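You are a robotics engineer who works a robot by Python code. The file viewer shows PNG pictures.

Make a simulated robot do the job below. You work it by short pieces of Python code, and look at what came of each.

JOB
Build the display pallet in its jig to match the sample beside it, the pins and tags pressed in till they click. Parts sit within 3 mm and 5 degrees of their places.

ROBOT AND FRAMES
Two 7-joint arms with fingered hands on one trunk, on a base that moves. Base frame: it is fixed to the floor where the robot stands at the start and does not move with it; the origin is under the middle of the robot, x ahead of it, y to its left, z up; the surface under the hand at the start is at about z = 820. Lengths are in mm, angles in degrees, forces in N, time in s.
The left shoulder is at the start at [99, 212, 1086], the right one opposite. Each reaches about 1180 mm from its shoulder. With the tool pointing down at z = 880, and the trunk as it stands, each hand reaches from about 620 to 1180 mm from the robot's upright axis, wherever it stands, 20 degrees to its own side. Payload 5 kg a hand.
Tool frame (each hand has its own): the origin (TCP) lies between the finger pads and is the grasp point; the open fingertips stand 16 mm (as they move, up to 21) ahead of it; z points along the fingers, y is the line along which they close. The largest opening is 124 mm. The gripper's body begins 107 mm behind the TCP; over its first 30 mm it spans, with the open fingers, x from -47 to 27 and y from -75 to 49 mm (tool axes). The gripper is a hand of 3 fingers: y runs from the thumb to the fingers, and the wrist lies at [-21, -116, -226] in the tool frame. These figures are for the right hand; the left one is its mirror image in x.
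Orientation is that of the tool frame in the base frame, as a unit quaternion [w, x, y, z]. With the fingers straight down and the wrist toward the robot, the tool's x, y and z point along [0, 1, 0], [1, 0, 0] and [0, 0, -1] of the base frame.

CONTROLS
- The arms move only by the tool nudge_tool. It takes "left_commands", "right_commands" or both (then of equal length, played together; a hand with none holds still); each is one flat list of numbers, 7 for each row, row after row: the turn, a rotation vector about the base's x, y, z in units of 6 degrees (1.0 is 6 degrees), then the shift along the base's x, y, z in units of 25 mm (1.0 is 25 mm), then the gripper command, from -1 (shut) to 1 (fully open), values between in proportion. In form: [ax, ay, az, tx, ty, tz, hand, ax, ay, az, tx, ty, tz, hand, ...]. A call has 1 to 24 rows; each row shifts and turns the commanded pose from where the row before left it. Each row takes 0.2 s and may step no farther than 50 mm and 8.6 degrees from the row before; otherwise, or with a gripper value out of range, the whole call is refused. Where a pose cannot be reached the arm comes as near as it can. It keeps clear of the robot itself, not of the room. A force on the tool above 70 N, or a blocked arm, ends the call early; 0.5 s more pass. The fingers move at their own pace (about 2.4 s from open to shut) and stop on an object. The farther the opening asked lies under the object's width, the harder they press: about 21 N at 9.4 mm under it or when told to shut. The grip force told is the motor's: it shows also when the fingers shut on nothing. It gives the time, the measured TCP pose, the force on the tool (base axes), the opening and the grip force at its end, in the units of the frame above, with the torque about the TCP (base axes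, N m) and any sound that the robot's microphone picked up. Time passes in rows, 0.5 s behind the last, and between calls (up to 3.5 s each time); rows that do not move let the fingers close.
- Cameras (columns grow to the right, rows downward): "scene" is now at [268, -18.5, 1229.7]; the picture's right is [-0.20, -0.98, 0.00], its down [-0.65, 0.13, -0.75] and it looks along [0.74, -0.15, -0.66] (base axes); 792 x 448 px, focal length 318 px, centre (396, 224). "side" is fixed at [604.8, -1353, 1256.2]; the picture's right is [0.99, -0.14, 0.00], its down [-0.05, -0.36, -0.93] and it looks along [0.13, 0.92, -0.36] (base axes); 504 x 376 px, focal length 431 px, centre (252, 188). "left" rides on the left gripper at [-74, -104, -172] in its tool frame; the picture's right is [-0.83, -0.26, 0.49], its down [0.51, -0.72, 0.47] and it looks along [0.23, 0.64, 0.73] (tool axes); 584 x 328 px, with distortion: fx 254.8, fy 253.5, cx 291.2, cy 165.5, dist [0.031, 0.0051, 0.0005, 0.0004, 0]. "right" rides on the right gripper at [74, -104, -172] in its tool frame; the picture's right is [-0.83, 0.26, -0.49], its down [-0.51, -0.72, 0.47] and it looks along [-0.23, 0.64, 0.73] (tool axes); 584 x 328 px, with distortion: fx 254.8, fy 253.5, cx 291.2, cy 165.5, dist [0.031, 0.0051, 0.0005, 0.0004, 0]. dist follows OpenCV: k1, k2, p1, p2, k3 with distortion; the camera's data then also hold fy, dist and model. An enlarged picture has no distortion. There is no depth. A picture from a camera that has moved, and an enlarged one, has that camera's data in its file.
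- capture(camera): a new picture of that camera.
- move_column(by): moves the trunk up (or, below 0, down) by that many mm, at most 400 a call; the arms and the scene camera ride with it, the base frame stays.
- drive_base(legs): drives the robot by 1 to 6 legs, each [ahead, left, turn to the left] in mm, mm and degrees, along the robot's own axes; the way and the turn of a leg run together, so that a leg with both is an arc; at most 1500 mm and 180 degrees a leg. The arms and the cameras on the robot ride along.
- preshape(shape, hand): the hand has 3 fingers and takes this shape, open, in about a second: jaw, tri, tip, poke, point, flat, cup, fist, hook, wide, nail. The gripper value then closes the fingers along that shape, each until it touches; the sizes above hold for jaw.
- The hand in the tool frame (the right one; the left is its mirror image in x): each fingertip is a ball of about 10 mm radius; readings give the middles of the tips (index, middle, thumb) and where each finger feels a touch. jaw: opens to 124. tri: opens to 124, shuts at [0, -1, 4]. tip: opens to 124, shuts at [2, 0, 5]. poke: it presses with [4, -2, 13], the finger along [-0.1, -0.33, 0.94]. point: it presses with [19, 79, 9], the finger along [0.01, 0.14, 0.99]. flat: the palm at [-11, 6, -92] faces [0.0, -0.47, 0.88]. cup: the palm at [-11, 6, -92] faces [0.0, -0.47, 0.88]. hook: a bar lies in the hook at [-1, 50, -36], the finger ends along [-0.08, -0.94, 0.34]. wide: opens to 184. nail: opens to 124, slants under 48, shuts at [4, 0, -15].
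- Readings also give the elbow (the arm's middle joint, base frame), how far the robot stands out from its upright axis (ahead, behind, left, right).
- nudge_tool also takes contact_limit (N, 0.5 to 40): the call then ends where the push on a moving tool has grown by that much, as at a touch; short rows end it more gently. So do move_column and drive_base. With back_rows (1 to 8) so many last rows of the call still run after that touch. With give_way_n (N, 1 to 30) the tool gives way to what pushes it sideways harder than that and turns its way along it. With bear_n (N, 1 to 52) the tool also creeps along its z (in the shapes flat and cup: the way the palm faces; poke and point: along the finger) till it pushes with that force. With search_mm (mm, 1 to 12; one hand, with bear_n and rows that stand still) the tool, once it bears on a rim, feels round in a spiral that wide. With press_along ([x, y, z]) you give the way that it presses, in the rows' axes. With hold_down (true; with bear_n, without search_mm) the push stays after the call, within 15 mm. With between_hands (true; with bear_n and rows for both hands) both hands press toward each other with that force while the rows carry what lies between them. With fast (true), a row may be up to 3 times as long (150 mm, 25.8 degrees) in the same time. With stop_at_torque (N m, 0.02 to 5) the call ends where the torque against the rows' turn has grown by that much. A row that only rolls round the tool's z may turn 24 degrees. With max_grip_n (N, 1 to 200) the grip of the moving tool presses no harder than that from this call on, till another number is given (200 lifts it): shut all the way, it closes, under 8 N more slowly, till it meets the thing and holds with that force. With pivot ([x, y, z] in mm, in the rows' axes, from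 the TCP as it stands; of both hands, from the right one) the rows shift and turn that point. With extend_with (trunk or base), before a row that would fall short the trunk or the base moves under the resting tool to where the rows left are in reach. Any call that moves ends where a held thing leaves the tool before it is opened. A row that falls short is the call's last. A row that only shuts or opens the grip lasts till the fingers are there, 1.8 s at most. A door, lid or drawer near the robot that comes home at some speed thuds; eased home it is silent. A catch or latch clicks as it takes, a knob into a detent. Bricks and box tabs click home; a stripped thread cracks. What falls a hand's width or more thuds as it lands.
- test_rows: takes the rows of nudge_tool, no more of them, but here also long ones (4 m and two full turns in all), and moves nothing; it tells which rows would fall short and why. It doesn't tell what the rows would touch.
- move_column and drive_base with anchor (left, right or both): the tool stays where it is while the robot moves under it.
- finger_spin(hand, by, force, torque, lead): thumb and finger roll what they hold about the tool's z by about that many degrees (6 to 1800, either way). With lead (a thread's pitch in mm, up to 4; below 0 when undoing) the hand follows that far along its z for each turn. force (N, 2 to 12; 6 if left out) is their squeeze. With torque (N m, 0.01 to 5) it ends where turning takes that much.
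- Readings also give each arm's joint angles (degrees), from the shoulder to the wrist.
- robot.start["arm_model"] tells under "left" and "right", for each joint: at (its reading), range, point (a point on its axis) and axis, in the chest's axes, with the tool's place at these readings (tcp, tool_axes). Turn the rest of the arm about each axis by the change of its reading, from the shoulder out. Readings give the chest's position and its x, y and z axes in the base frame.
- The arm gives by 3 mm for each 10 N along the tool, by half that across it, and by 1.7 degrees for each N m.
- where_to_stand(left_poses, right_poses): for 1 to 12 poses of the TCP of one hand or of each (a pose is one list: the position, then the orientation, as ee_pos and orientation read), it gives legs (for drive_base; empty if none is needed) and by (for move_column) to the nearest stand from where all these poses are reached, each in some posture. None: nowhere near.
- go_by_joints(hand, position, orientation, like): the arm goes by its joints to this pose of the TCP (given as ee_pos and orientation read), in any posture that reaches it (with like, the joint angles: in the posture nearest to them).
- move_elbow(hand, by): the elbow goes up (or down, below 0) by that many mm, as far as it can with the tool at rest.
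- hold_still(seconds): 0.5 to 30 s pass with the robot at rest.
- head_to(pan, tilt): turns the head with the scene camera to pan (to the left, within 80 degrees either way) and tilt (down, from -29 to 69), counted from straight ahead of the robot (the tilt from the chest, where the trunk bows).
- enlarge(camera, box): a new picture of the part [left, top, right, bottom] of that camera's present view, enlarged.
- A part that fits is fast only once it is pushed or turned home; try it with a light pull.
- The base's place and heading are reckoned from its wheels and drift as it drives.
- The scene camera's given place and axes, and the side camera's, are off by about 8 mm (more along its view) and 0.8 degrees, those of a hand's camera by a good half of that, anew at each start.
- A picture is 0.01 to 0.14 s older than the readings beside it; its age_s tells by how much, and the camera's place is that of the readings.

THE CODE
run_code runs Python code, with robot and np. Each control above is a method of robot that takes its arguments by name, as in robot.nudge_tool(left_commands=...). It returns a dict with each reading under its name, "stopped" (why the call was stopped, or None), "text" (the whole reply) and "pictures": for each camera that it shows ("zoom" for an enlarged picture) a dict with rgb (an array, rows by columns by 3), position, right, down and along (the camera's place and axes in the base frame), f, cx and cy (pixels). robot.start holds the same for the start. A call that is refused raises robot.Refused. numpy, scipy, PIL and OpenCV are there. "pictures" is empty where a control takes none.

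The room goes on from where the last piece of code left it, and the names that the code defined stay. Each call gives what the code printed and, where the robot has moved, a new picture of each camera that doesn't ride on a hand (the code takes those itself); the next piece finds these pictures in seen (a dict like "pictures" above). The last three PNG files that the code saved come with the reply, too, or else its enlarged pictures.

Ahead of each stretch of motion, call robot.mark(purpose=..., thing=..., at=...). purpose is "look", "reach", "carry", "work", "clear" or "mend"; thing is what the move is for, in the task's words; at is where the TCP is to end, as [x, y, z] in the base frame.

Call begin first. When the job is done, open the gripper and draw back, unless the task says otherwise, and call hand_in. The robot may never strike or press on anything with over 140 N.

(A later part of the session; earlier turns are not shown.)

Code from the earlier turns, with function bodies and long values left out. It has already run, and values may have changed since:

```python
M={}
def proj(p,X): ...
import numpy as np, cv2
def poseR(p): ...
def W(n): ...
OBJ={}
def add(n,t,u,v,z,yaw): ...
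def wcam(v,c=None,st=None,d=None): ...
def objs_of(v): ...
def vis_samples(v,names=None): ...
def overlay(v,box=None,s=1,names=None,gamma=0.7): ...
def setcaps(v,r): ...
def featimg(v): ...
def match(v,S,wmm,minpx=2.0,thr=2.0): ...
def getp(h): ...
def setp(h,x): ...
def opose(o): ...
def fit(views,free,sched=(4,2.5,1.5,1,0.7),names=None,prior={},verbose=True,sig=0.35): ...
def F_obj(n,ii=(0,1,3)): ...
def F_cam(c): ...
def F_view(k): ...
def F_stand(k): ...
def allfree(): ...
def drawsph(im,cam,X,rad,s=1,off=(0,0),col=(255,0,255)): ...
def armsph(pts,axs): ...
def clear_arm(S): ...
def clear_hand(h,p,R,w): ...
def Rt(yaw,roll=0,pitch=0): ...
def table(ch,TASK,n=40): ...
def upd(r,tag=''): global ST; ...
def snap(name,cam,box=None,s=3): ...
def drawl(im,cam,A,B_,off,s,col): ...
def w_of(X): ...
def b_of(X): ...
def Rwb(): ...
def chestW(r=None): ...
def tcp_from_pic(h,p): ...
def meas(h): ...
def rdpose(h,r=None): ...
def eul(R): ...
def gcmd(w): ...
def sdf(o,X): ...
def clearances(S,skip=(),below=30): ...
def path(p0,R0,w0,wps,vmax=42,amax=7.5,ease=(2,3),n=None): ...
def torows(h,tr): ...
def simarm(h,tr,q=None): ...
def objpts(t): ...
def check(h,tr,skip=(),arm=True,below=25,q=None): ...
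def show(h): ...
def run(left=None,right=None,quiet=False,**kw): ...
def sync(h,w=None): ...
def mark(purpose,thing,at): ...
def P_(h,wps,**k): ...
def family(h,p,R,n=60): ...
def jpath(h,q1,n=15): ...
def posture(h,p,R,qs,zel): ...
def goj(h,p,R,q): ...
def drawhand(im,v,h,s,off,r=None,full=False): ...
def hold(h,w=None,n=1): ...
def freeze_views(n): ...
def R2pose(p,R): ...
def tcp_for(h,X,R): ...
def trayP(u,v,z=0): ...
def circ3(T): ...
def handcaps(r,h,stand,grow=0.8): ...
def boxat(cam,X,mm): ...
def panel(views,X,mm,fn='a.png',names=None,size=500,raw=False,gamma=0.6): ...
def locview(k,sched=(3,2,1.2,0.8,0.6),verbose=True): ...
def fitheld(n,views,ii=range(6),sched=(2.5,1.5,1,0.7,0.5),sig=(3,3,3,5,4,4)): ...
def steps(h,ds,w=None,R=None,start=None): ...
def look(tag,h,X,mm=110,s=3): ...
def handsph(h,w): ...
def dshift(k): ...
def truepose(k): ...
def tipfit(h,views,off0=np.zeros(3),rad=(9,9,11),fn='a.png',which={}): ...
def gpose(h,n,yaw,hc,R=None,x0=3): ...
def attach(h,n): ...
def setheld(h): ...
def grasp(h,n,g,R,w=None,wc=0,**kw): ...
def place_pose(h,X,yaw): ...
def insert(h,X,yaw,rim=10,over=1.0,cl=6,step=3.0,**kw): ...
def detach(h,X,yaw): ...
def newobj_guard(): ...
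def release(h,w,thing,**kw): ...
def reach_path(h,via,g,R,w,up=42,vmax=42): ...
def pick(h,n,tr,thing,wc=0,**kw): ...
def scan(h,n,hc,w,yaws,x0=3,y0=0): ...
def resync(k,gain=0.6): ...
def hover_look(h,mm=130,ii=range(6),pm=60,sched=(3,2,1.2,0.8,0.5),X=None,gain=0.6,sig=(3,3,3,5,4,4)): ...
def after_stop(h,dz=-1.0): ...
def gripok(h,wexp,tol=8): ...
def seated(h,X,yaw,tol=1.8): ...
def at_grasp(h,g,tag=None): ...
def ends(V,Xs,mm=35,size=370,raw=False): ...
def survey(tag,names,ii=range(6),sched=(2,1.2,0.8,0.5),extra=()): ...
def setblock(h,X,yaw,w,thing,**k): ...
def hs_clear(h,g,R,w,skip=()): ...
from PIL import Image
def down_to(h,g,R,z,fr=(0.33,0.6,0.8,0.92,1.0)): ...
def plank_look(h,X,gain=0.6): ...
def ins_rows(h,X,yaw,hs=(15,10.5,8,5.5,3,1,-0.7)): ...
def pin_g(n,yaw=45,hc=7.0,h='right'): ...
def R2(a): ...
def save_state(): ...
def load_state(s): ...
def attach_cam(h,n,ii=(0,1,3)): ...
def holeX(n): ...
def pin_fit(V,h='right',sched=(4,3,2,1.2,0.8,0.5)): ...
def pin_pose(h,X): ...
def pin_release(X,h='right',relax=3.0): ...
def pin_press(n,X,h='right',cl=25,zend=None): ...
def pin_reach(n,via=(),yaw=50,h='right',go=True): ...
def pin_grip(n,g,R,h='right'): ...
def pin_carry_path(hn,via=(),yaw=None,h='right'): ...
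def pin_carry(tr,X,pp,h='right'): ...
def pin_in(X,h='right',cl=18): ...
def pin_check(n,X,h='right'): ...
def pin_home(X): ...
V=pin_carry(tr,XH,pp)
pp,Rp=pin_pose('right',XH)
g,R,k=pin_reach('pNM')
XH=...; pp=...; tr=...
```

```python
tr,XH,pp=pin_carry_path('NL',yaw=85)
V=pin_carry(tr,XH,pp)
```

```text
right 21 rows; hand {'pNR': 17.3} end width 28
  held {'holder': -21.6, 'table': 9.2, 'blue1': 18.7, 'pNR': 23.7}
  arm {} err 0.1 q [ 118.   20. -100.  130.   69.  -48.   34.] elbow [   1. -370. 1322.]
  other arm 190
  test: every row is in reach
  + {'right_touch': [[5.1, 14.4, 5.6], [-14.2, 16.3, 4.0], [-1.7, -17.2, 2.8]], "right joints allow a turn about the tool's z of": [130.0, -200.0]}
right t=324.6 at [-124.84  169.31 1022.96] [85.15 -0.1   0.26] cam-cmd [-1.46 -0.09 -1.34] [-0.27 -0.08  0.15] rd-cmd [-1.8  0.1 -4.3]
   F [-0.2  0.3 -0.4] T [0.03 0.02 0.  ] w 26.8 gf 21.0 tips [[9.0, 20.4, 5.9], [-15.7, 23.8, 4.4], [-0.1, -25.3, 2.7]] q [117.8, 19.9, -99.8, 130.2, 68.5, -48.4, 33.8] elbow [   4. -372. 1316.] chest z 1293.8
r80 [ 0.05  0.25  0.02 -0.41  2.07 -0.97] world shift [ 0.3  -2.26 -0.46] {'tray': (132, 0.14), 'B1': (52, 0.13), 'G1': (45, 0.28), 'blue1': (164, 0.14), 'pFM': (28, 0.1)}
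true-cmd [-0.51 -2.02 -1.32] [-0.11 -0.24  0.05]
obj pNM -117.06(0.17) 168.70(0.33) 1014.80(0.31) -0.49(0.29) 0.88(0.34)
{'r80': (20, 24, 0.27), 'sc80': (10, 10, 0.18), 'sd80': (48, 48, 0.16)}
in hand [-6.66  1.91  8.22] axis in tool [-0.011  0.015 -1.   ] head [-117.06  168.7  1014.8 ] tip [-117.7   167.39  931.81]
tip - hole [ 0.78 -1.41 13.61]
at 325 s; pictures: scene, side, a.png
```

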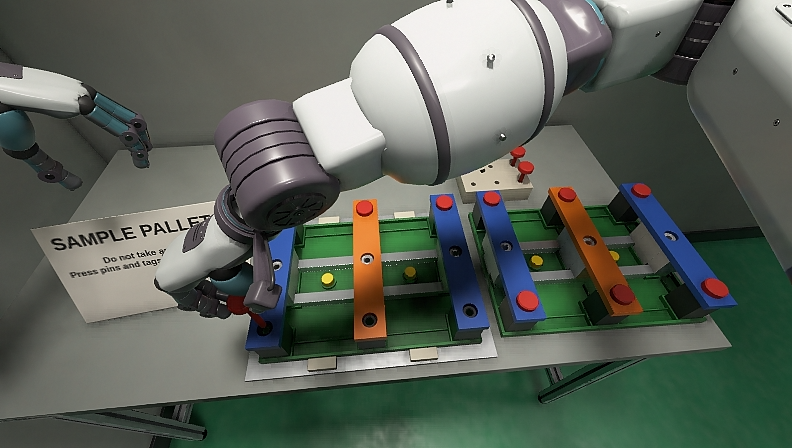

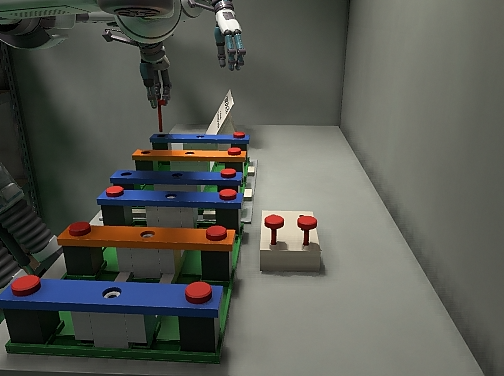

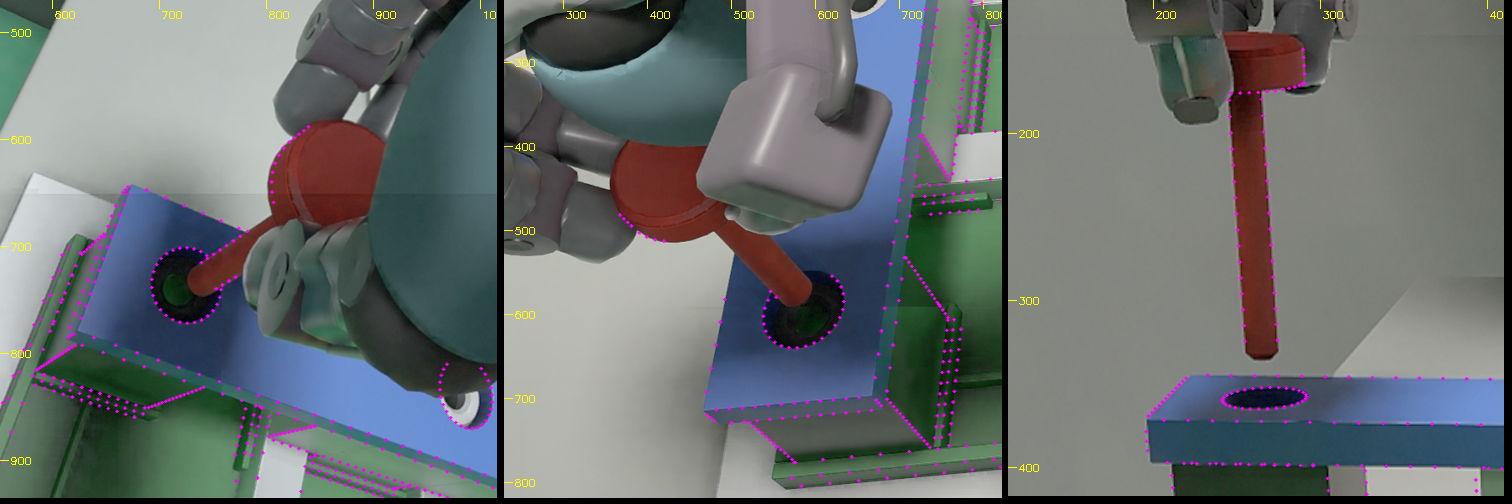

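```python
def pin_draw(V,n,X,mm=45,size=500,fn='a.png'):
    o=OBJ[n]['p'];R_=poseR(o);an=np.linspace(0,2*np.pi,25);ci=np.c_[np.cos(an),np.sin(an),0*an];ims=[]
    curves=[(o[:3]+(ci*4.8+[0,0,-z])@R_.T,(0,255,255)) for z in(20,50,82)]+[(o[:3]+(ci*17.9+[0,0,z])@R_.T,(0,255,0)) for z in(0,10)]+[(np.r_[X[:2],911.]+ci*5.8,(255,255,0))]
    for k in V:
        v=M[k];cam=wcam(v);C=o[:3]-[0,0,55];c=proj(cam,C);hw=mm*cam['f']/((C-cam['position'])@cam['along']);H_,W_=v['rgb'].shape[:2]
        s=size/(2*hw);A=np.array([[s,0,-(c[0]-hw)*s],[0,s,-(c[1]-hw)*s]])
        im=cv2.warpAffine((255*(v['rgb']/255.)**0.6).astype(np.uint8),A,(size,size),flags=cv2.INTER_CUBIC)
        for P,col in curves:
            uv=proj(cam,P)@A[:,:2].T+A[:,2];cv2.polylines(im,[np.round(uv*16).astype(np.int32)],False,col,1,cv2.LINE_AA,4)
        ims.append(im)
    Image.fromarray(np.hstack(ims)).save(fn)
pin_draw(V,'pNM',XH,mm=62)
```

```text
at 325 s; pictures: a.png
```

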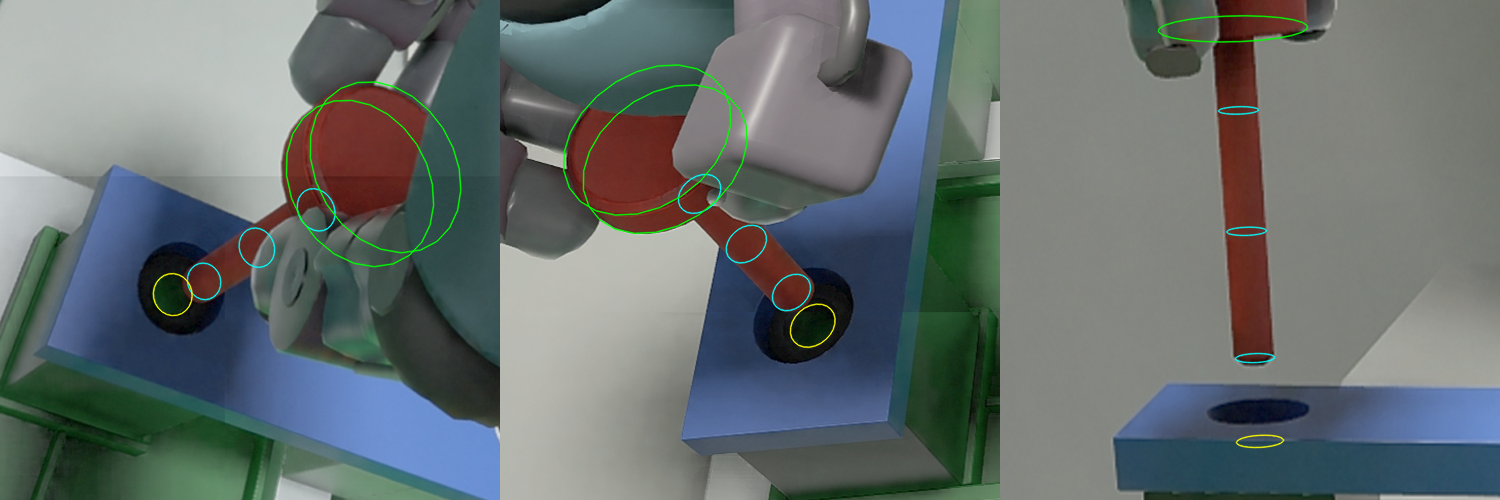

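```python
XH=XH+[0.3,-0.3,0]
r=pin_home(XH)
```

```text
+ {'right_touch': [[5.1, 14.0, 4.7], [-14.1, 15.4, 4.1], [-2.6, -17.5, 3.7]], "right joints allow a turn about the tool's z of": [130.0, -210.0]}
right t=329.6 at [-126.88  169.45  936.43] [85.24 -0.49 -0.54] cam-cmd [-1.81  2.4   3.12] [-0.3   0.15  0.21] rd-cmd [-0.7  0.5  1.9]
   F [-0.8 -1.1  7.5] T [-0.03 -0.02  0.  ] w 26.4 gf 20.8 tips [[9.0, 20.4, 5.9], [-15.7, 23.8, 4.4], [-0.2, -23.7, 2.7]] q [108.9, 19.5, -105.2, 128.3, 55.3, -46.7, 35.3] elbow [   2. -369. 1251.] chest z 1294.8
head over seat 10.6
  + {"right joints allow a turn about the tool's z of": [130.0, -200.0]}
right t=334.0 at [-122.41  168.41  962.08] [85.16  0.18  0.22] cam-cmd [-0.62  1.11 -0.27] [-0.2   0.2   0.13] rd-cmd [-0.3  2.1 -3.2]
   F [-0.2  0.7  0.2] T [-0.01 -0.01 -0.01] w 0.3 gf 21.2 tips [[7.9, 5.2, 4.5], [-14.9, 4.4, 3.6], [-1.0, -6.2, 2.6]] q [112.4, 19.4, -104.1, 128.4, 60.7, -46.6, 34.4] elbow [   7. -369. 1272.] chest z 1294.5
  + {"right joints allow a turn about the tool's z of": [130.0, -200.0], 'heard': 'snap'}
right t=336.4 at [-123.01  170.9   945.71] [85.21  0.31 -0.16] cam-cmd [-1.22  3.59 10.36] [0.18 0.29 0.18] rd-cmd [-1.   1.3  9.1]
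   F [-0.  -2.5 24.1] T [-0.06  0.17 -0.04] w 0.3 gf 20.6 tips [[8.0, 4.6, 5.2], [-15.5, 2.4, 2.9], [-1.0, -6.2, 2.6]] q [110.5, 19.4, -104.8, 127.7, 58.8, -46.1, 34.1] elbow [   6. -367. 1259.] chest z 1292.5
heard: snap tcp z 945.7 946.6 expected 945.5
r81 [-0.05  0.16  0.04 -0.07  1.69 -0.51] world shift [ 0.54 -1.62 -0.47] {'tray': (127, 0.17), 'B1': (43, 0.13), 'G1': (46, 0.35), 'blue1': (125, 0.13), 'pFM': (28, 0.07)}
true-cmd [-0.14  1.91 10.1 ]
obj pNM -119.30(0.15) 168.85(0.22) 918.28(0.20)
{'r81': (23, 23, 0.11), 'sc81': (10, 10, 0.12), 'sd81': (28, 28, 0.12)}
at 336 s; pictures: scene, side, a.png
```

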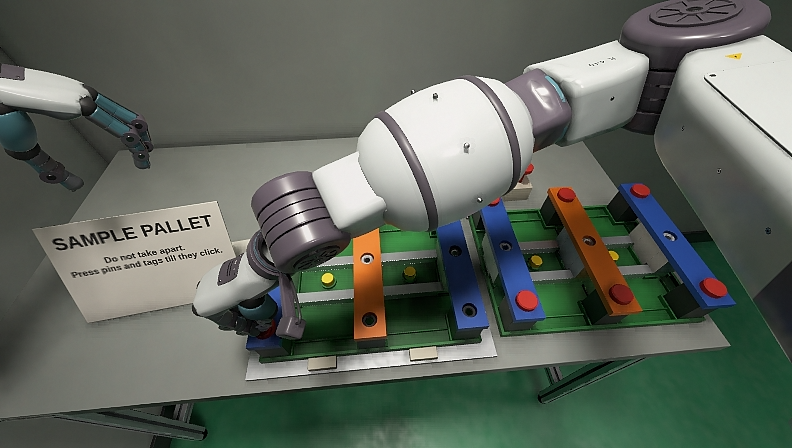

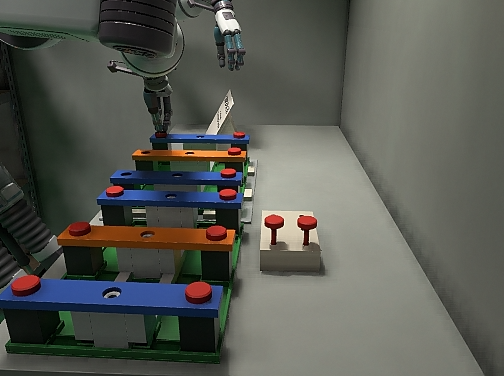

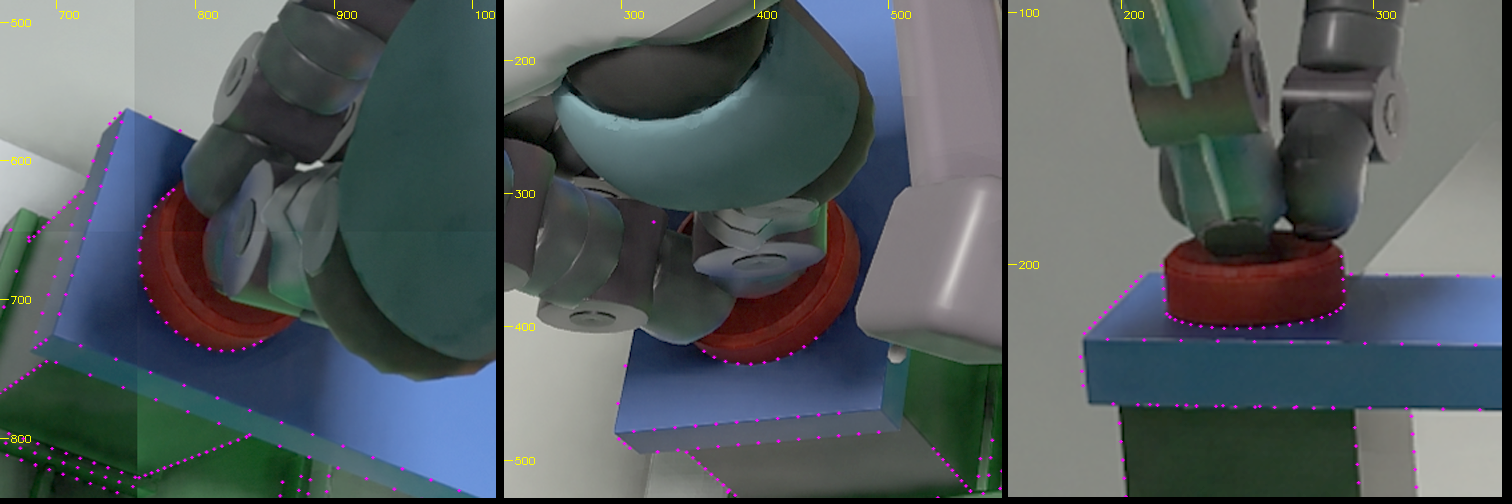

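```python
g,R,k=pin_reach('pFR')
k=pin_grip('pFR',g,R)
tr,XH,pp=pin_carry_path('NM',yaw=80);print(np.array([t[0] for t in tr]).round(0).tolist())
check('right',tr[::2]+[tr[-1]]+[(pp+[0,0,d],tr[-1][1],0) for d in(60,30,8)])
```

```text
right 20 rows; hand {'pNM': -6.8, 'blue1': 5.1, 'B1': 13.3, 'pFR': 19.7, 'pNR': 24.0} end width 48
  arm {} err 0.1 q [ 113.   59. -103.   83.  114.  -45.  -38.] elbow [-181. -632. 1275.]
  other arm 202
  test: every row is in reach
  + {"right joints allow a turn about the tool's z of": [190.0, -140.0]}
r82 [-0.08  0.01 -0.03  1.85  0.9   0.27] world shift [ 1.59 -1.31  0.29] {'tray': (42, 0.25), 'B4': (21, 0.32), 'blue2': (35, 0.04), 'pNR': (48, 0.1), 'holder': (203, 0.06), 'sP1': (43, 0.07)}
true-cmd [1.88 0.57 1.22] [-0.19  0.18  0.18]
  + {'right_touch': [[5.1, 12.9, 5.2], None, [-3.3, -20.2, 4.2]], "right joints allow a turn about the tool's z of": [190.0, -140.0]}
right t=343.2 at [ 283.96 -386.96  916.71] [50.15 -0.07  0.27] cam-cmd [-0.74  1.18 -0.37] [-0.25  0.12  0.15] rd-cmd [-0.5  1.2 -2.2]
   F [ 0.9 -0.   1. ] T [0. 0. 0.] w 28.1 gf 9.0 tips [[9.3, 19.1, 5.2], [-16.0, 24.0, 4.2], [0.4, -29.5, 3.9]] q [109.5, 58.0, -103.1, 81.8, 113.6, -42.5, -38.9] elbow [-178. -626. 1263.] chest z 1294.2
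[[5.1, 12.9, 5.2], None, [-3.3, -20.2, 4.2]] 9.0
  + {'left_mean force': [-0.05, 0.14, 0.09], 'right_mean force': [-0.27, 0.09, 0.08], 'right_touch': [[5.5, 13.3, 3.8], [-13.8, 16.4, 3.7], [-1.7, -17.8, 3.2]], "right joints allow a turn about the tool's z of": [190.0, -140.0]}
right t=343.9 at [ 283.83 -387.13  916.47] [50.14 -0.06  0.29] cam-cmd [-0.87  1.01 -0.62] [-0.26  0.14  0.14] rd-cmd [-0.6  1.1 -2.5]
   F [-0.4 -0.6 -0.3] T [ 0.01 -0.01  0.  ] w 27.7 gf 14.3 tips [[7.9, 19.9, 3.3], [-16.8, 23.1, 4.2], [0.0, -25.3, 2.1]] q [109.5, 58.0, -103.1, 81.8, 113.6, -42.5, -38.9] elbow [-178. -626. 1263.] chest z 1294.2
r83 [-0.04  0.05  0.02  0.5  -0.52  0.17] world shift [0.54 0.35 0.36] {'tray': (26, 0.24), 'B4': (21, 0.15), 'pNR': (48, 0.09), 'holder': (199, 0.05), 'sP1': (41, 0.05)}
circle [-6.6 -0.3] 18.2 true-cmd [-0.23  1.18 -0.21] held [-5.7 -0.5 10.5]
right 20 rows; hand {'pNR': 14.3} end width 27
  held {'holder': -21.9, 'table': 7.9, 'orange': 18.6}
  arm {} err 1.7 q [ 122.   45. -105.  143.   72.  -45.   25.] elbow [ -97. -552. 1334.]
  other arm 309
  test: every row is in reach
[[285.0, -388.0, 924.0], [285.0, -388.0, 937.0], [285.0, -388.0, 956.0], [285.0, -388.0, 981.0], [279.0, -382.0, 1021.0], [253.0, -358.0, 1041.0], [224.0, -330.0, 1043.0], [194.0, -302.0, 1043.0], [164.0, -274.0, 1043.0], [134.0, -245.0, 1043.0], [104.0, -217.0, 1043.0], [75.0, -189.0, 1043.0], [45.0, -161.0, 1043.0], [15.0, -132.0, 1043.0], [-15.0, -104.0, 1043.0], [-45.0, -76.0, 1043.0], [-74.0, -48.0, 1043.0], [-104.0, -19.0, 1042.0], [-120.0, -5.0, 1030.0], [-125.0, -0.0, 1026.0]]
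right 14 rows; hand {'orange': 3.1, 'pNR': 14.3, 'B3': 14.5} end width 27
  held {'holder': -21.9, 'B3': -19.9, 'orange': -6.6, 'table': 7.9, 'tray': 13.5}
  arm {} err 1.7 q [ 113.   43. -111.  141.   56.  -43.   28.] elbow [ -89. -545. 1273.]
  other arm 309
  test: every row is in reach
at 344 s; pictures: scene, side, 2459_zoom.png, 2460_zoom.png, 2461_zoom.png
```

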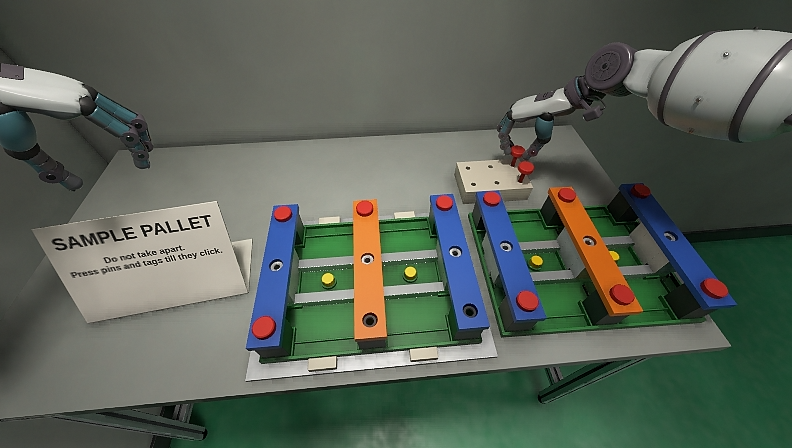

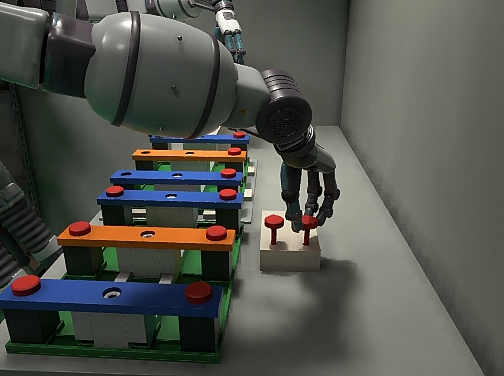

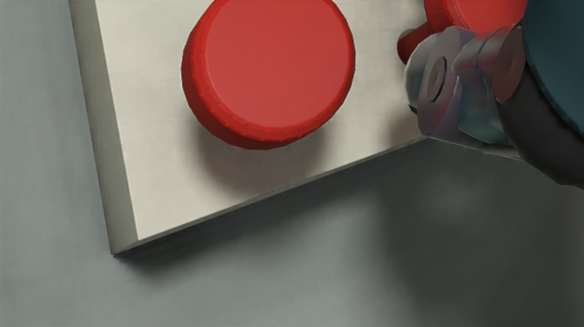

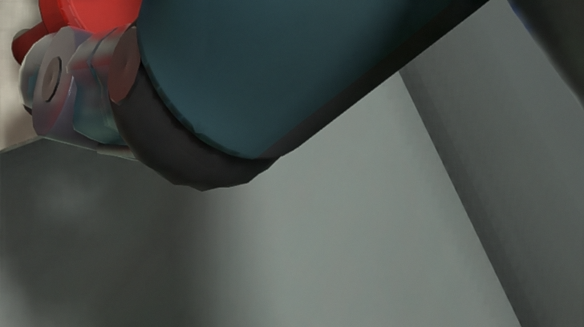

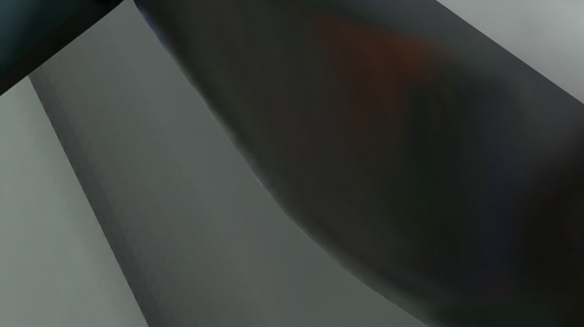

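```python
am=robot.start['arm_model']['right'];print([j['range'] for j in (am['joints'] if isinstance(am,dict) and 'joints' in am else am) if isinstance(j,dict)] or am.keys())
for hn,yaws in(('NM',(95,105)),('NR',(95,110,125))):
  for yaw in yaws:
    print('---',hn,yaw);tr,XH,pp=pin_carry_path(hn,yaw=yaw);print(len(tr))
```

```text
dict_keys(['at', 'range', 'point', 'axis', 'slides', 'tcp', 'tool_axes'])
--- NM 95
right 20 rows; hand {'pNR': 14.3} end width 27
  held {'holder': -21.9, 'table': 7.9, 'orange': 18.7}
  arm {} err 0.2 q [ 122.   44. -106.  139.   88.  -42.   -1.] elbow [ -96. -550. 1337.]
  other arm 313
  test: every row is in reach
20
--- NM 105
right 20 rows; hand {'pNR': 14.3} end width 27
  held {'holder': -21.9, 'table': 7.9, 'orange': 18.7}
  arm {} err 0.2 q [ 121.   43. -104.  137.   99.  -44.  -18.] elbow [ -90. -545. 1331.]
  other arm 318
  test: every row is in reach
20
--- NR 95
right 18 rows; hand {'pNR': 14.3} end width 27
  held {'holder': -21.9, 'table': 7.9, 'blue2': 18.7}
  arm {} err 0.1 q [ 121.   72. -105.  142.  105.  -51.  -33.] elbow [-277. -685. 1302.]
  other arm 457
  test: every row is in reach
18
--- NR 110
right 18 rows; hand {'pNR': 14.3} end width 27
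  held {'holder': -21.9, 'table': 7.9, 'blue2': 18.7}
  arm {} err 0.1 q [ 119.   68. -102.  138.  114.  -57.  -50.] elbow [-251. -673. 1301.]
  other arm 462
  test: every row is in reach
18
--- NR 125
right 20 rows; hand {'pNR': 14.3} end width 27
  held {'holder': -21.9, 'table': 7.9, 'blue2': 18.7}
  arm {} err 0.1 q [ 118.   65. -101.  135.  120.  -65.  -64.] elbow [-222. -658. 1300.]
  other arm 470
  test: every row is in reach
20
at 344 s; pictures: scene, side
```

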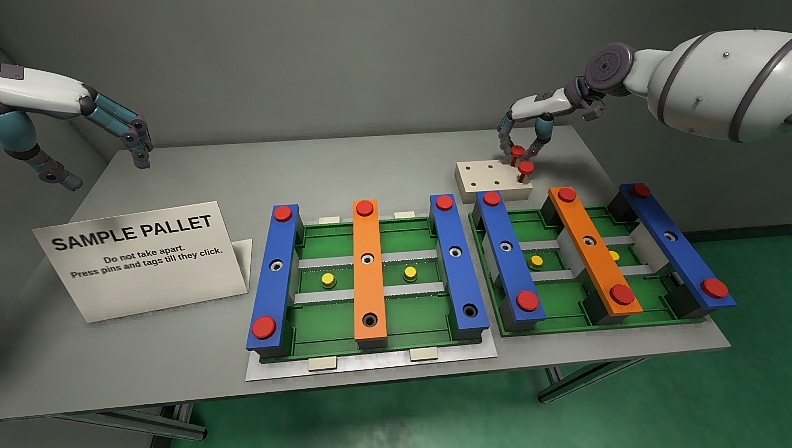

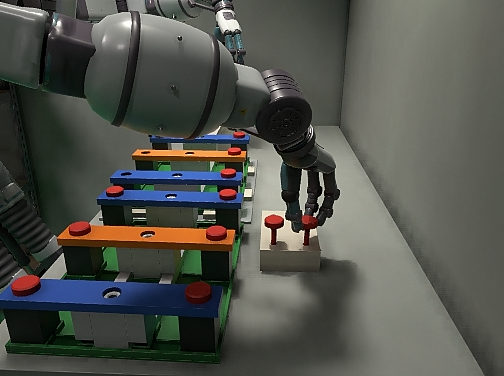

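```python
print(am['range'])
tr,XH,pp=pin_carry_path('NM',yaw=102)
V=pin_carry(tr,XH,pp);pin_draw(V,'pFR',XH,mm=62)
```

```text
[[-66.0, 170.0], [-23.0, 147.0], [-147.0, 147.0], [2.0, 144.0], [-164.0, 164.0], [-115.0, 115.0], [-172.0, 172.0]]
right 20 rows; hand {'pNR': 14.3} end width 27
  held {'holder': -21.9, 'table': 7.9, 'orange': 18.7}
  arm {} err 0.2 q [ 121.   44. -105.  137.   96.  -43.  -13.] elbow [ -92. -547. 1333.]
  other arm 317
  test: every row is in reach
  + {'right_touch': [[5.5, 13.6, 4.0], [-13.9, 15.6, 4.2], [-1.7, -18.4, 4.3]], "right joints allow a turn about the tool's z of": [20.0, -190.0]}
right t=348.4 at [-126.4    -0.75 1023.93] [102.1    0.34  -0.02] cam-cmd [-1.59  1.48 -1.74] [-0.05  0.33  0.1 ] rd-cmd [-1.5  0.5 -3.2]
   F [-0.8 -0.5  0. ] T [0.01 0.02 0.02] w 26.5 gf 14.9 tips [[7.9, 19.9, 3.3], [-16.6, 22.1, 4.5], [0.0, -25.3, 2.1]] q [121.1, 43.6, -104.5, 137.5, 95.3, -43.3, -12.5] elbow [ -93. -547. 1328.] chest z 1291.9
r84 [-0.14  0.04 -0.03  0.15  0.45 -0.28] world shift [ 0.38 -0.39  0.07] {'tray': (181, 0.24), 'B1': (29, 0.14), 'B3': (32, 0.28), 'G3': (22, 0.31), 'blue1': (34, 0.2), 'orange': (128, 0.1)}
true-cmd [-0.79  0.78 -1.77] [-0.14  0.23  0.04]
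obj pFR -120.05(0.12) 0.19(0.18) 1013.62(0.23) 0.30(0.19) 1.01(0.21)
{'r84': (27, 27, 0.15), 'sc84': (39, 39, 0.15), 'sd84': (43, 44, 0.08)}
in hand [-5.81  0.46 10.25] axis in tool [-0.012  0.006 -1.   ] head [-120.05    0.19 1013.62] tip [-121.3    -0.69  930.63]
tip - hole [-2.21  0.82 12.43]
at 348 s; pictures: scene, side, a.png
```

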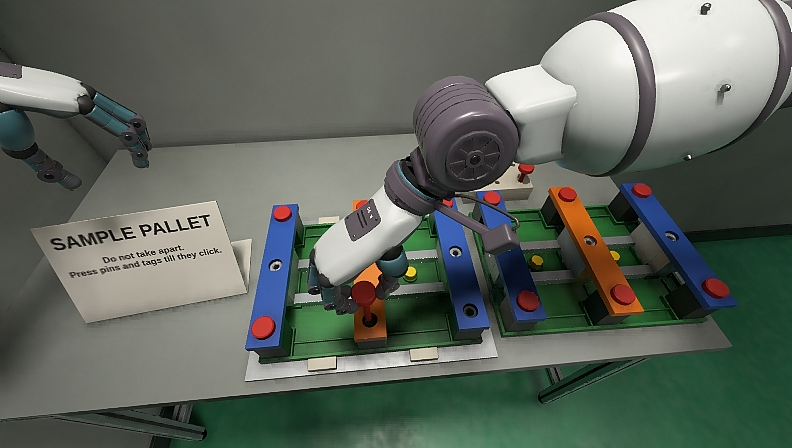

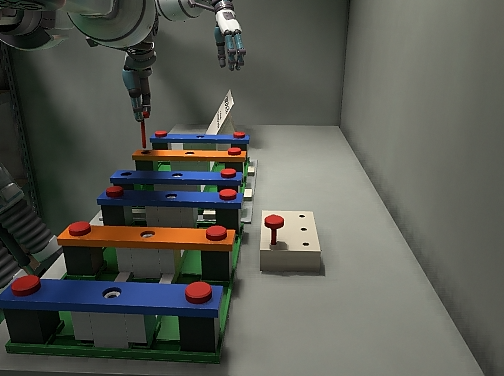

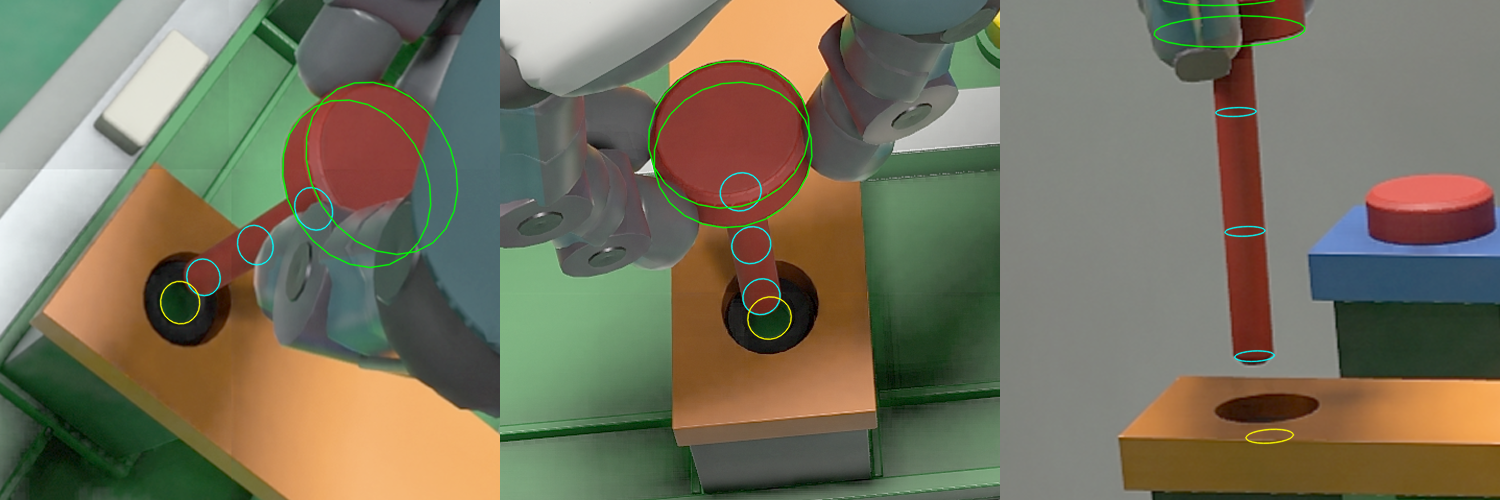

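```python
XH=XH+[0.7,-0.7,0]
r=pin_home(XH)
```

```text
+ {'right_touch': [[6.1, 13.0, 3.9], [-13.9, 15.7, 4.2], [-1.8, -17.0, 3.5]], "right joints allow a turn about the tool's z of": [30.0, -200.0]}
right t=353.5 at [-124.33   -3.04  937.88] [102.13  -0.88  -0.72] cam-cmd [-0.24  0.91  2.51] [ 0.42 -0.08  0.1 ] rd-cmd [-1.1  1.7  0.8]
   F [-0.6  0.2  7.9] T [ 0.   -0.01  0.02] w 26.7 gf 20.7 tips [[8.8, 19.2, 3.4], [-16.6, 22.1, 4.5], [0.0, -25.3, 2.1]] q [113.6, 43.1, -110.5, 135.5, 82.7, -38.4, -12.2] elbow [ -84. -543. 1277.] chest z 1293.0
head over seat 9.7
  + {"right joints allow a turn about the tool's z of": [30.0, -190.0]}
right t=358.0 at [-123.31   -3.45  962.28] [102.15   0.02  -0.05] cam-cmd [-1.81  0.96  0.76] [0.05 0.03 0.12] rd-cmd [-0.3  0.9 -2.2]
   F [-0.5 -0.6 -0.6] T [ 0.02  0.01 -0.01] w 0.0 gf 21.2 tips [[8.9, 5.9, 4.3], [-15.1, 6.4, 3.6], [-0.3, -7.7, 3.1]] q [115.6, 43.2, -108.6, 135.8, 87.1, -40.5, -12.8] elbow [ -87. -541. 1290.] chest z 1293.0
  + {"right joints allow a turn about the tool's z of": [30.0, -190.0], 'heard': 'snap', 'stopped in row 11 (right hand)': "the force on the tool changed by as much as was asked; the commanded pose now lies on the row's line, as far along as the tool got"}
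STOPPED stopped in row 11 (right hand): the force on the tool changed by as much as was asked; the commanded pose now lies on the row's line, as far along as the tool got
right t=360.9 at [-122.61   -3.68  946.05] [102.1   -0.02  -0.06] cam-cmd [-1.11  0.74 11.53] [ 0.06 -0.01  0.07] rd-cmd [-0.8  0.9  9.7]
   F [0.8 0.9 2.4] T [ 0.03 -0.03 -0.03] w 0.0 gf 21.1 tips [[9.4, 5.3, 5.6], [-14.5, 1.6, 2.4], [-1.0, -6.8, 2.0]] q [113.8, 42.9, -109.5, 135.0, 85.0, -39.7, -13.0] elbow [ -86. -542. 1282.] chest z 1295.1
heard: snap tcp z 946.0 946.3 expected 945.5
r85 [ 0.05  0.06 -0.04  0.19  1.74 -0.03] world shift [ 1.26 -0.98 -0.7 ] {'tray': (146, 0.16), 'B1': (22, 0.15), 'B3': (37, 0.19), 'G3': (25, 0.16), 'blue1': (32, 0.03), 'orange': (110, 0.16)}
true-cmd [ 0.22 -0.01 -0.65]
obj pFR -119.69(0.16) -2.10(0.22) 918.60(0.21)
{'r85': (20, 20, 0.13), 'sc85': (14, 14, 0.16), 'sd85': (28, 28, 0.17)}
at 361 s; pictures: scene, side, a.png
```

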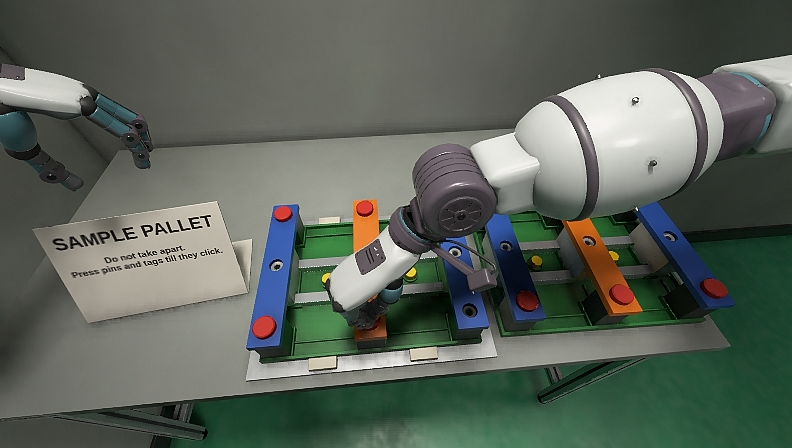

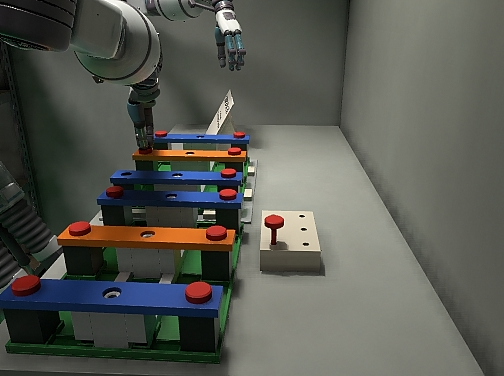

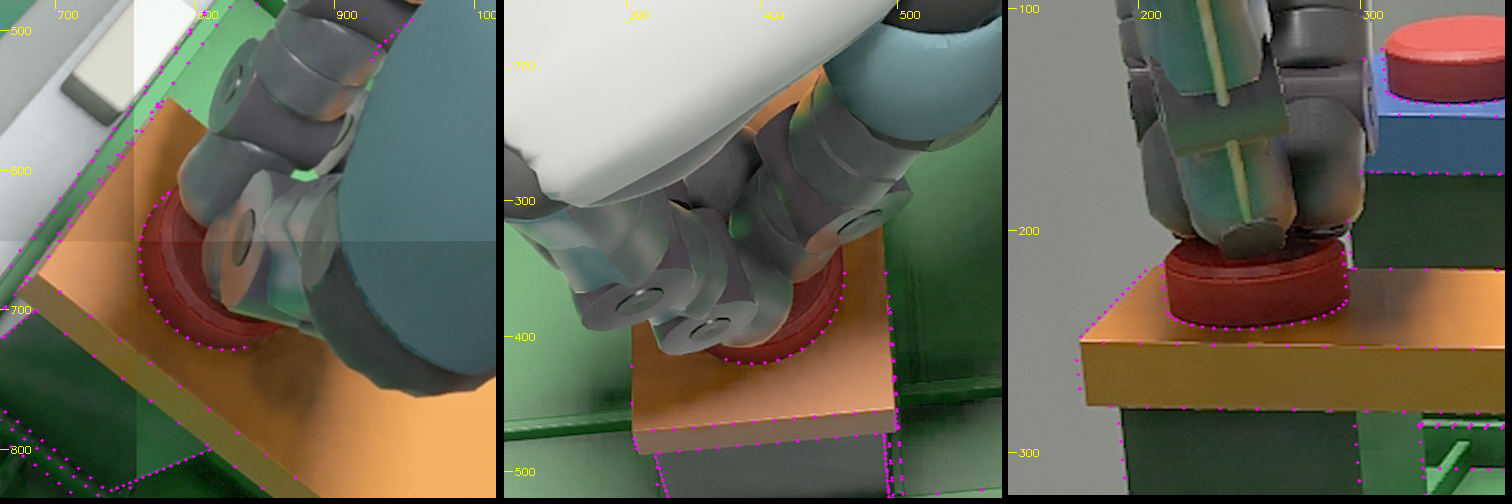

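```python
tr=pin_reach('pNR',yaw=85,go=False);g,R=pin_g('pNR',85,6.0);print(hs_clear('right',g,R,48))
```

```text
right 16 rows; hand {'pFR': 3.6, 'orange': 15.8, 'pNR': 19.7, 'B3': 23.8} end width 48
  arm {} err 0.1 q [ 110.   59. -101.   80.  128.  -64.  -76.] elbow [-180. -630. 1270.]
  other arm 323
  test: every row is in reach
{'pNR': 6.1}
at 361 s; pictures: scene, side
```

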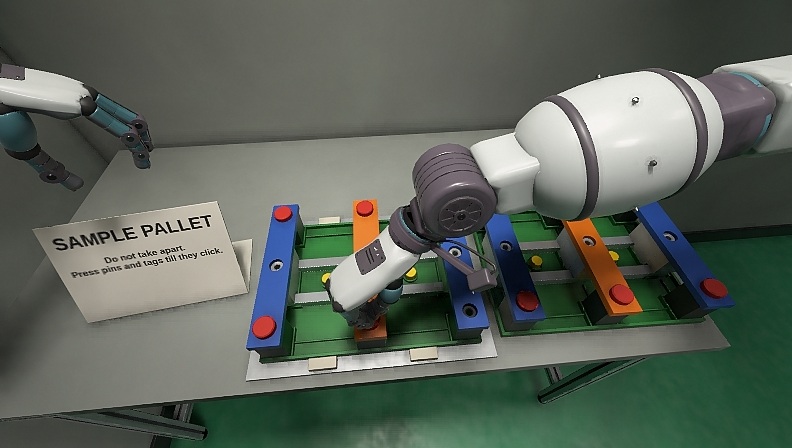

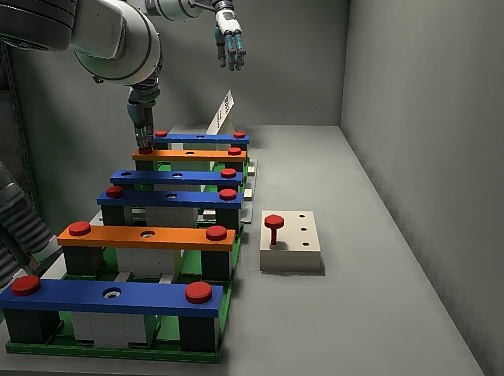

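```python
g,R,k=pin_reach('pNR',yaw=85)
k=pin_grip('pNR',g,R)
tr,XH,pp=pin_carry_path('NR',yaw=108);print(np.array([t[0] for t in tr]).round(0).tolist())
check('right',tr[::2]+[tr[-1]]+[(pp+[0,0,d],tr[-1][1],0) for d in(60,30,8)])
```

```text
right 16 rows; hand {'pFR': 3.6, 'orange': 15.8, 'pNR': 19.7, 'B3': 23.8} end width 48
  arm {} err 0.1 q [ 110.   59. -101.   80.  128.  -64.  -76.] elbow [-180. -630. 1270.]
  other arm 323
  test: every row is in reach
  + {"right joints allow a turn about the tool's z of": [220.0, -110.0]}
r86 [ 0.11 -0.03  0.02  1.04  1.29  1.47] world shift [ 1.87  0.12 -1.17] {'tray': (61, 0.28), 'B4': (34, 0.29), 'B6': (46, 0.21), 'G2': (21, 0.19), 'blue2': (58, 0.11), 'pFL': (28, 0.3), 'holder': (167, 0.04), 'sP1': (118, 0.07), 'spF1': (26, 0.05), 'sP2': (49, 0.11), 'spF2': (45, 0.18), 'sT1': (51, 0.22)}
true-cmd [ 0.5  -0.55 -2.23] [ 0.29  0.05 -0.23]
  + {'right_touch': [[5.1, 16.9, 4.8], [-12.2, 17.4, 4.5], [-0.7, -16.4, 4.1]], "right joints allow a turn about the tool's z of": [220.0, -110.0]}
right t=367.2 at [ 223.15 -390.47  915.94] [85.18 -0.1   0.11] cam-cmd [-0.6   0.05 -1.06] [-0.12 -0.09  0.18] rd-cmd [-1.2 -1.4 -2.9]
   F [-0.  -0.9 -0.7] T [0.02 0.02 0.  ] w 26.2 gf 16.8 tips [[9.4, 21.3, 5.4], [-16.1, 23.8, 4.8], [0.2, -24.3, 3.6]] q [106.6, 58.0, -99.3, 78.7, 127.1, -62.8, -78.0] elbow [-179. -628. 1252.] chest z 1294.7
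[[5.1, 16.9, 4.8], [-12.2, 17.4, 4.5], [-0.7, -16.4, 4.1]] 16.8
r87 [-0.04  0.02  0.13  0.93  0.21 -0.71] world shift [ 0.68 -0.42  0.88] {'tray': (44, 0.31), 'B4': (27, 0.23), 'G2': (22, 0.37), 'blue2': (41, 0.07), 'pFL': (27, 0.31), 'holder': (168, 0.06), 'sP1': (85, 0.07), 'spF1': (28, 0.06), 'sP2': (46, 0.08), 'spF2': (44, 0.14), 'sT1': (48, 0.16)}
circle [-4.   1.3] 18.0 true-cmd [ 0.13 -0.51 -0.24] held [-3.9  0.9 10.4]
right 16 rows; hand {} end width 26
  held {'holder': -21.8, 'table': 8.0, 'blue2': 18.7}
  arm {} err 0.1 q [ 118.   69. -101.  138.  113.  -57.  -48.] elbow [-256. -675. 1298.]
  other arm 462
  test: every row is in reach
[[224.0, -391.0, 924.0], [224.0, -391.0, 937.0], [224.0, -391.0, 956.0], [224.0, -391.0, 981.0], [216.0, -386.0, 1021.0], [186.0, -367.0, 1041.0], [151.0, -345.0, 1043.0], [115.0, -322.0, 1043.0], [80.0, -300.0, 1043.0], [44.0, -278.0, 1043.0], [9.0, -256.0, 1043.0], [-26.0, -233.0, 1043.0], [-62.0, -211.0, 1043.0], [-97.0, -189.0, 1042.0], [-116.0, -177.0, 1030.0], [-121.0, -174.0, 1026.0]]
right 12 rows; hand {'blue2': 3.1, 'B5': 14.7} end width 26
  held {'holder': -21.8, 'B5': -19.5, 'blue2': -6.6, 'table': 8.0, 'tray': 13.5}
  arm {} err 0.1 q [ 110.   67. -107.  136.  104.  -50.  -51.] elbow [-245. -669. 1268.]
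  other arm 462
  test: every row is in reach
at 367 s; pictures: scene, side, 2586_zoom.png, 2587_zoom.png, 2588_zoom.png
```

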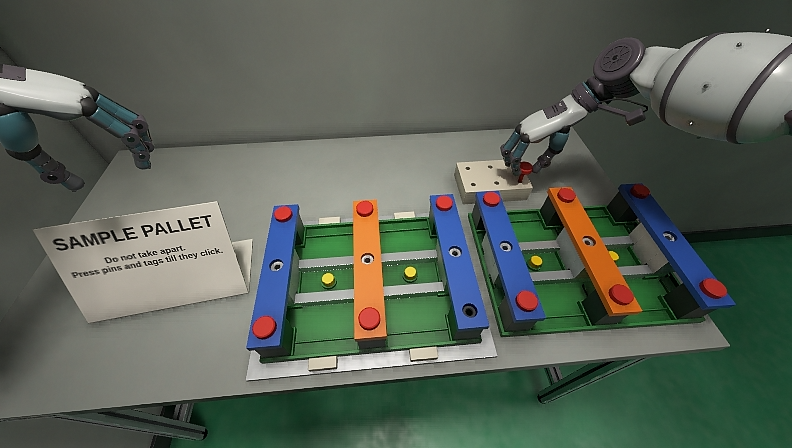

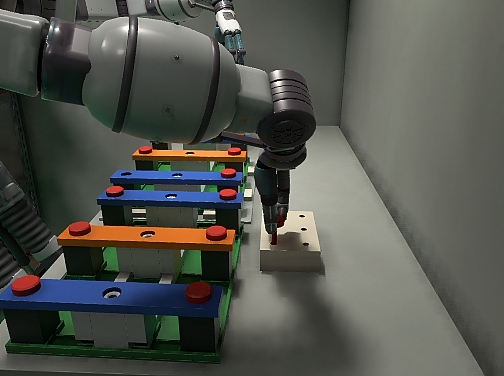

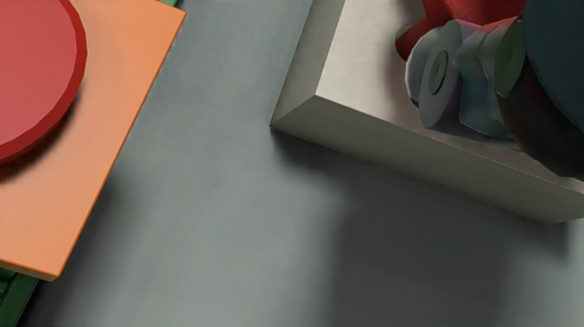

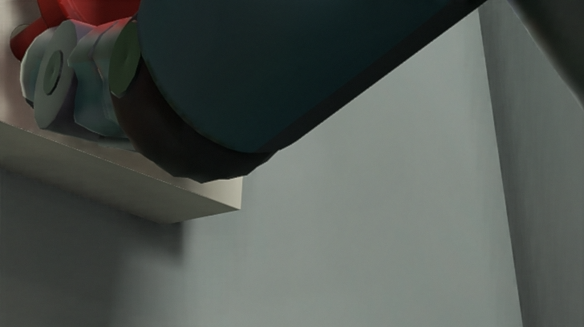

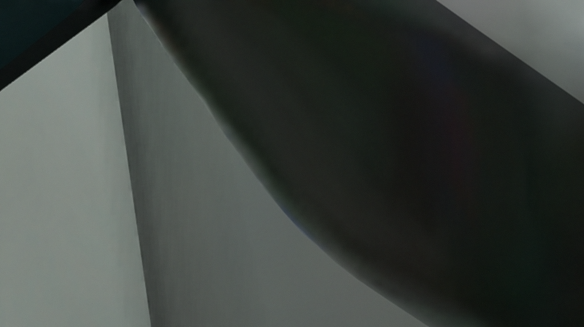

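```python
V=pin_carry(tr,XH,pp);pin_draw(V,'pNR',XH,mm=62)
```

```text
+ {'right_touch': [[5.6, 16.4, 5.5], [-13.8, 17.1, 3.4], [-0.2, -15.8, 4.3]], "right joints allow a turn about the tool's z of": [20.0, -160.0]}
right t=370.9 at [-124.55 -173.66 1024.71] [108.1   -0.11   0.25] cam-cmd [-3.33  0.17 -0.85] [-0.2  -0.18  0.1 ] rd-cmd [-1.3 -0.  -3.1]
   F [-0.9 -0.1  0.4] T [ 0.04 -0.02  0.02] w 25.4 gf 20.8 tips [[10.2, 21.6, 4.6], [-15.5, 24.4, 3.9], [0.0, -23.1, 2.7]] q [118.9, 69.0, -102.8, 138.5, 112.7, -56.2, -48.1] elbow [-255. -679. 1300.] chest z 1293.4
r88 [-0.09  0.02  0.05  2.23  1.02 -0.45] world shift [2.28 0.29 0.95] {'tray': (189, 0.23), 'B5': (35, 0.14), 'B6': (28, 0.24), 'orange': (25, 0.12), 'blue2': (120, 0.13), 'tag2': (22, 0.47)}
true-cmd [-0.8   0.26  0.  ] [-0.25 -0.2   0.01]
obj pNR -118.25(0.16) -169.78(0.34) 1015.69(0.30) -1.05(0.48) -1.23(0.20)
{'r88': (21, 21, 0.1), 'sc88': (11, 11, 0.21), 'sd88': (43, 43, 0.12)}
in hand [-4.73  2.51  9.86] axis in tool [ 0.021  0.011 -1.   ] head [-118.25 -169.78 1015.69] tip [-116.02 -170.49  932.73]
tip - hole [ 1.76  1.27 14.53]
at 371 s; pictures: scene, side, a.png
```

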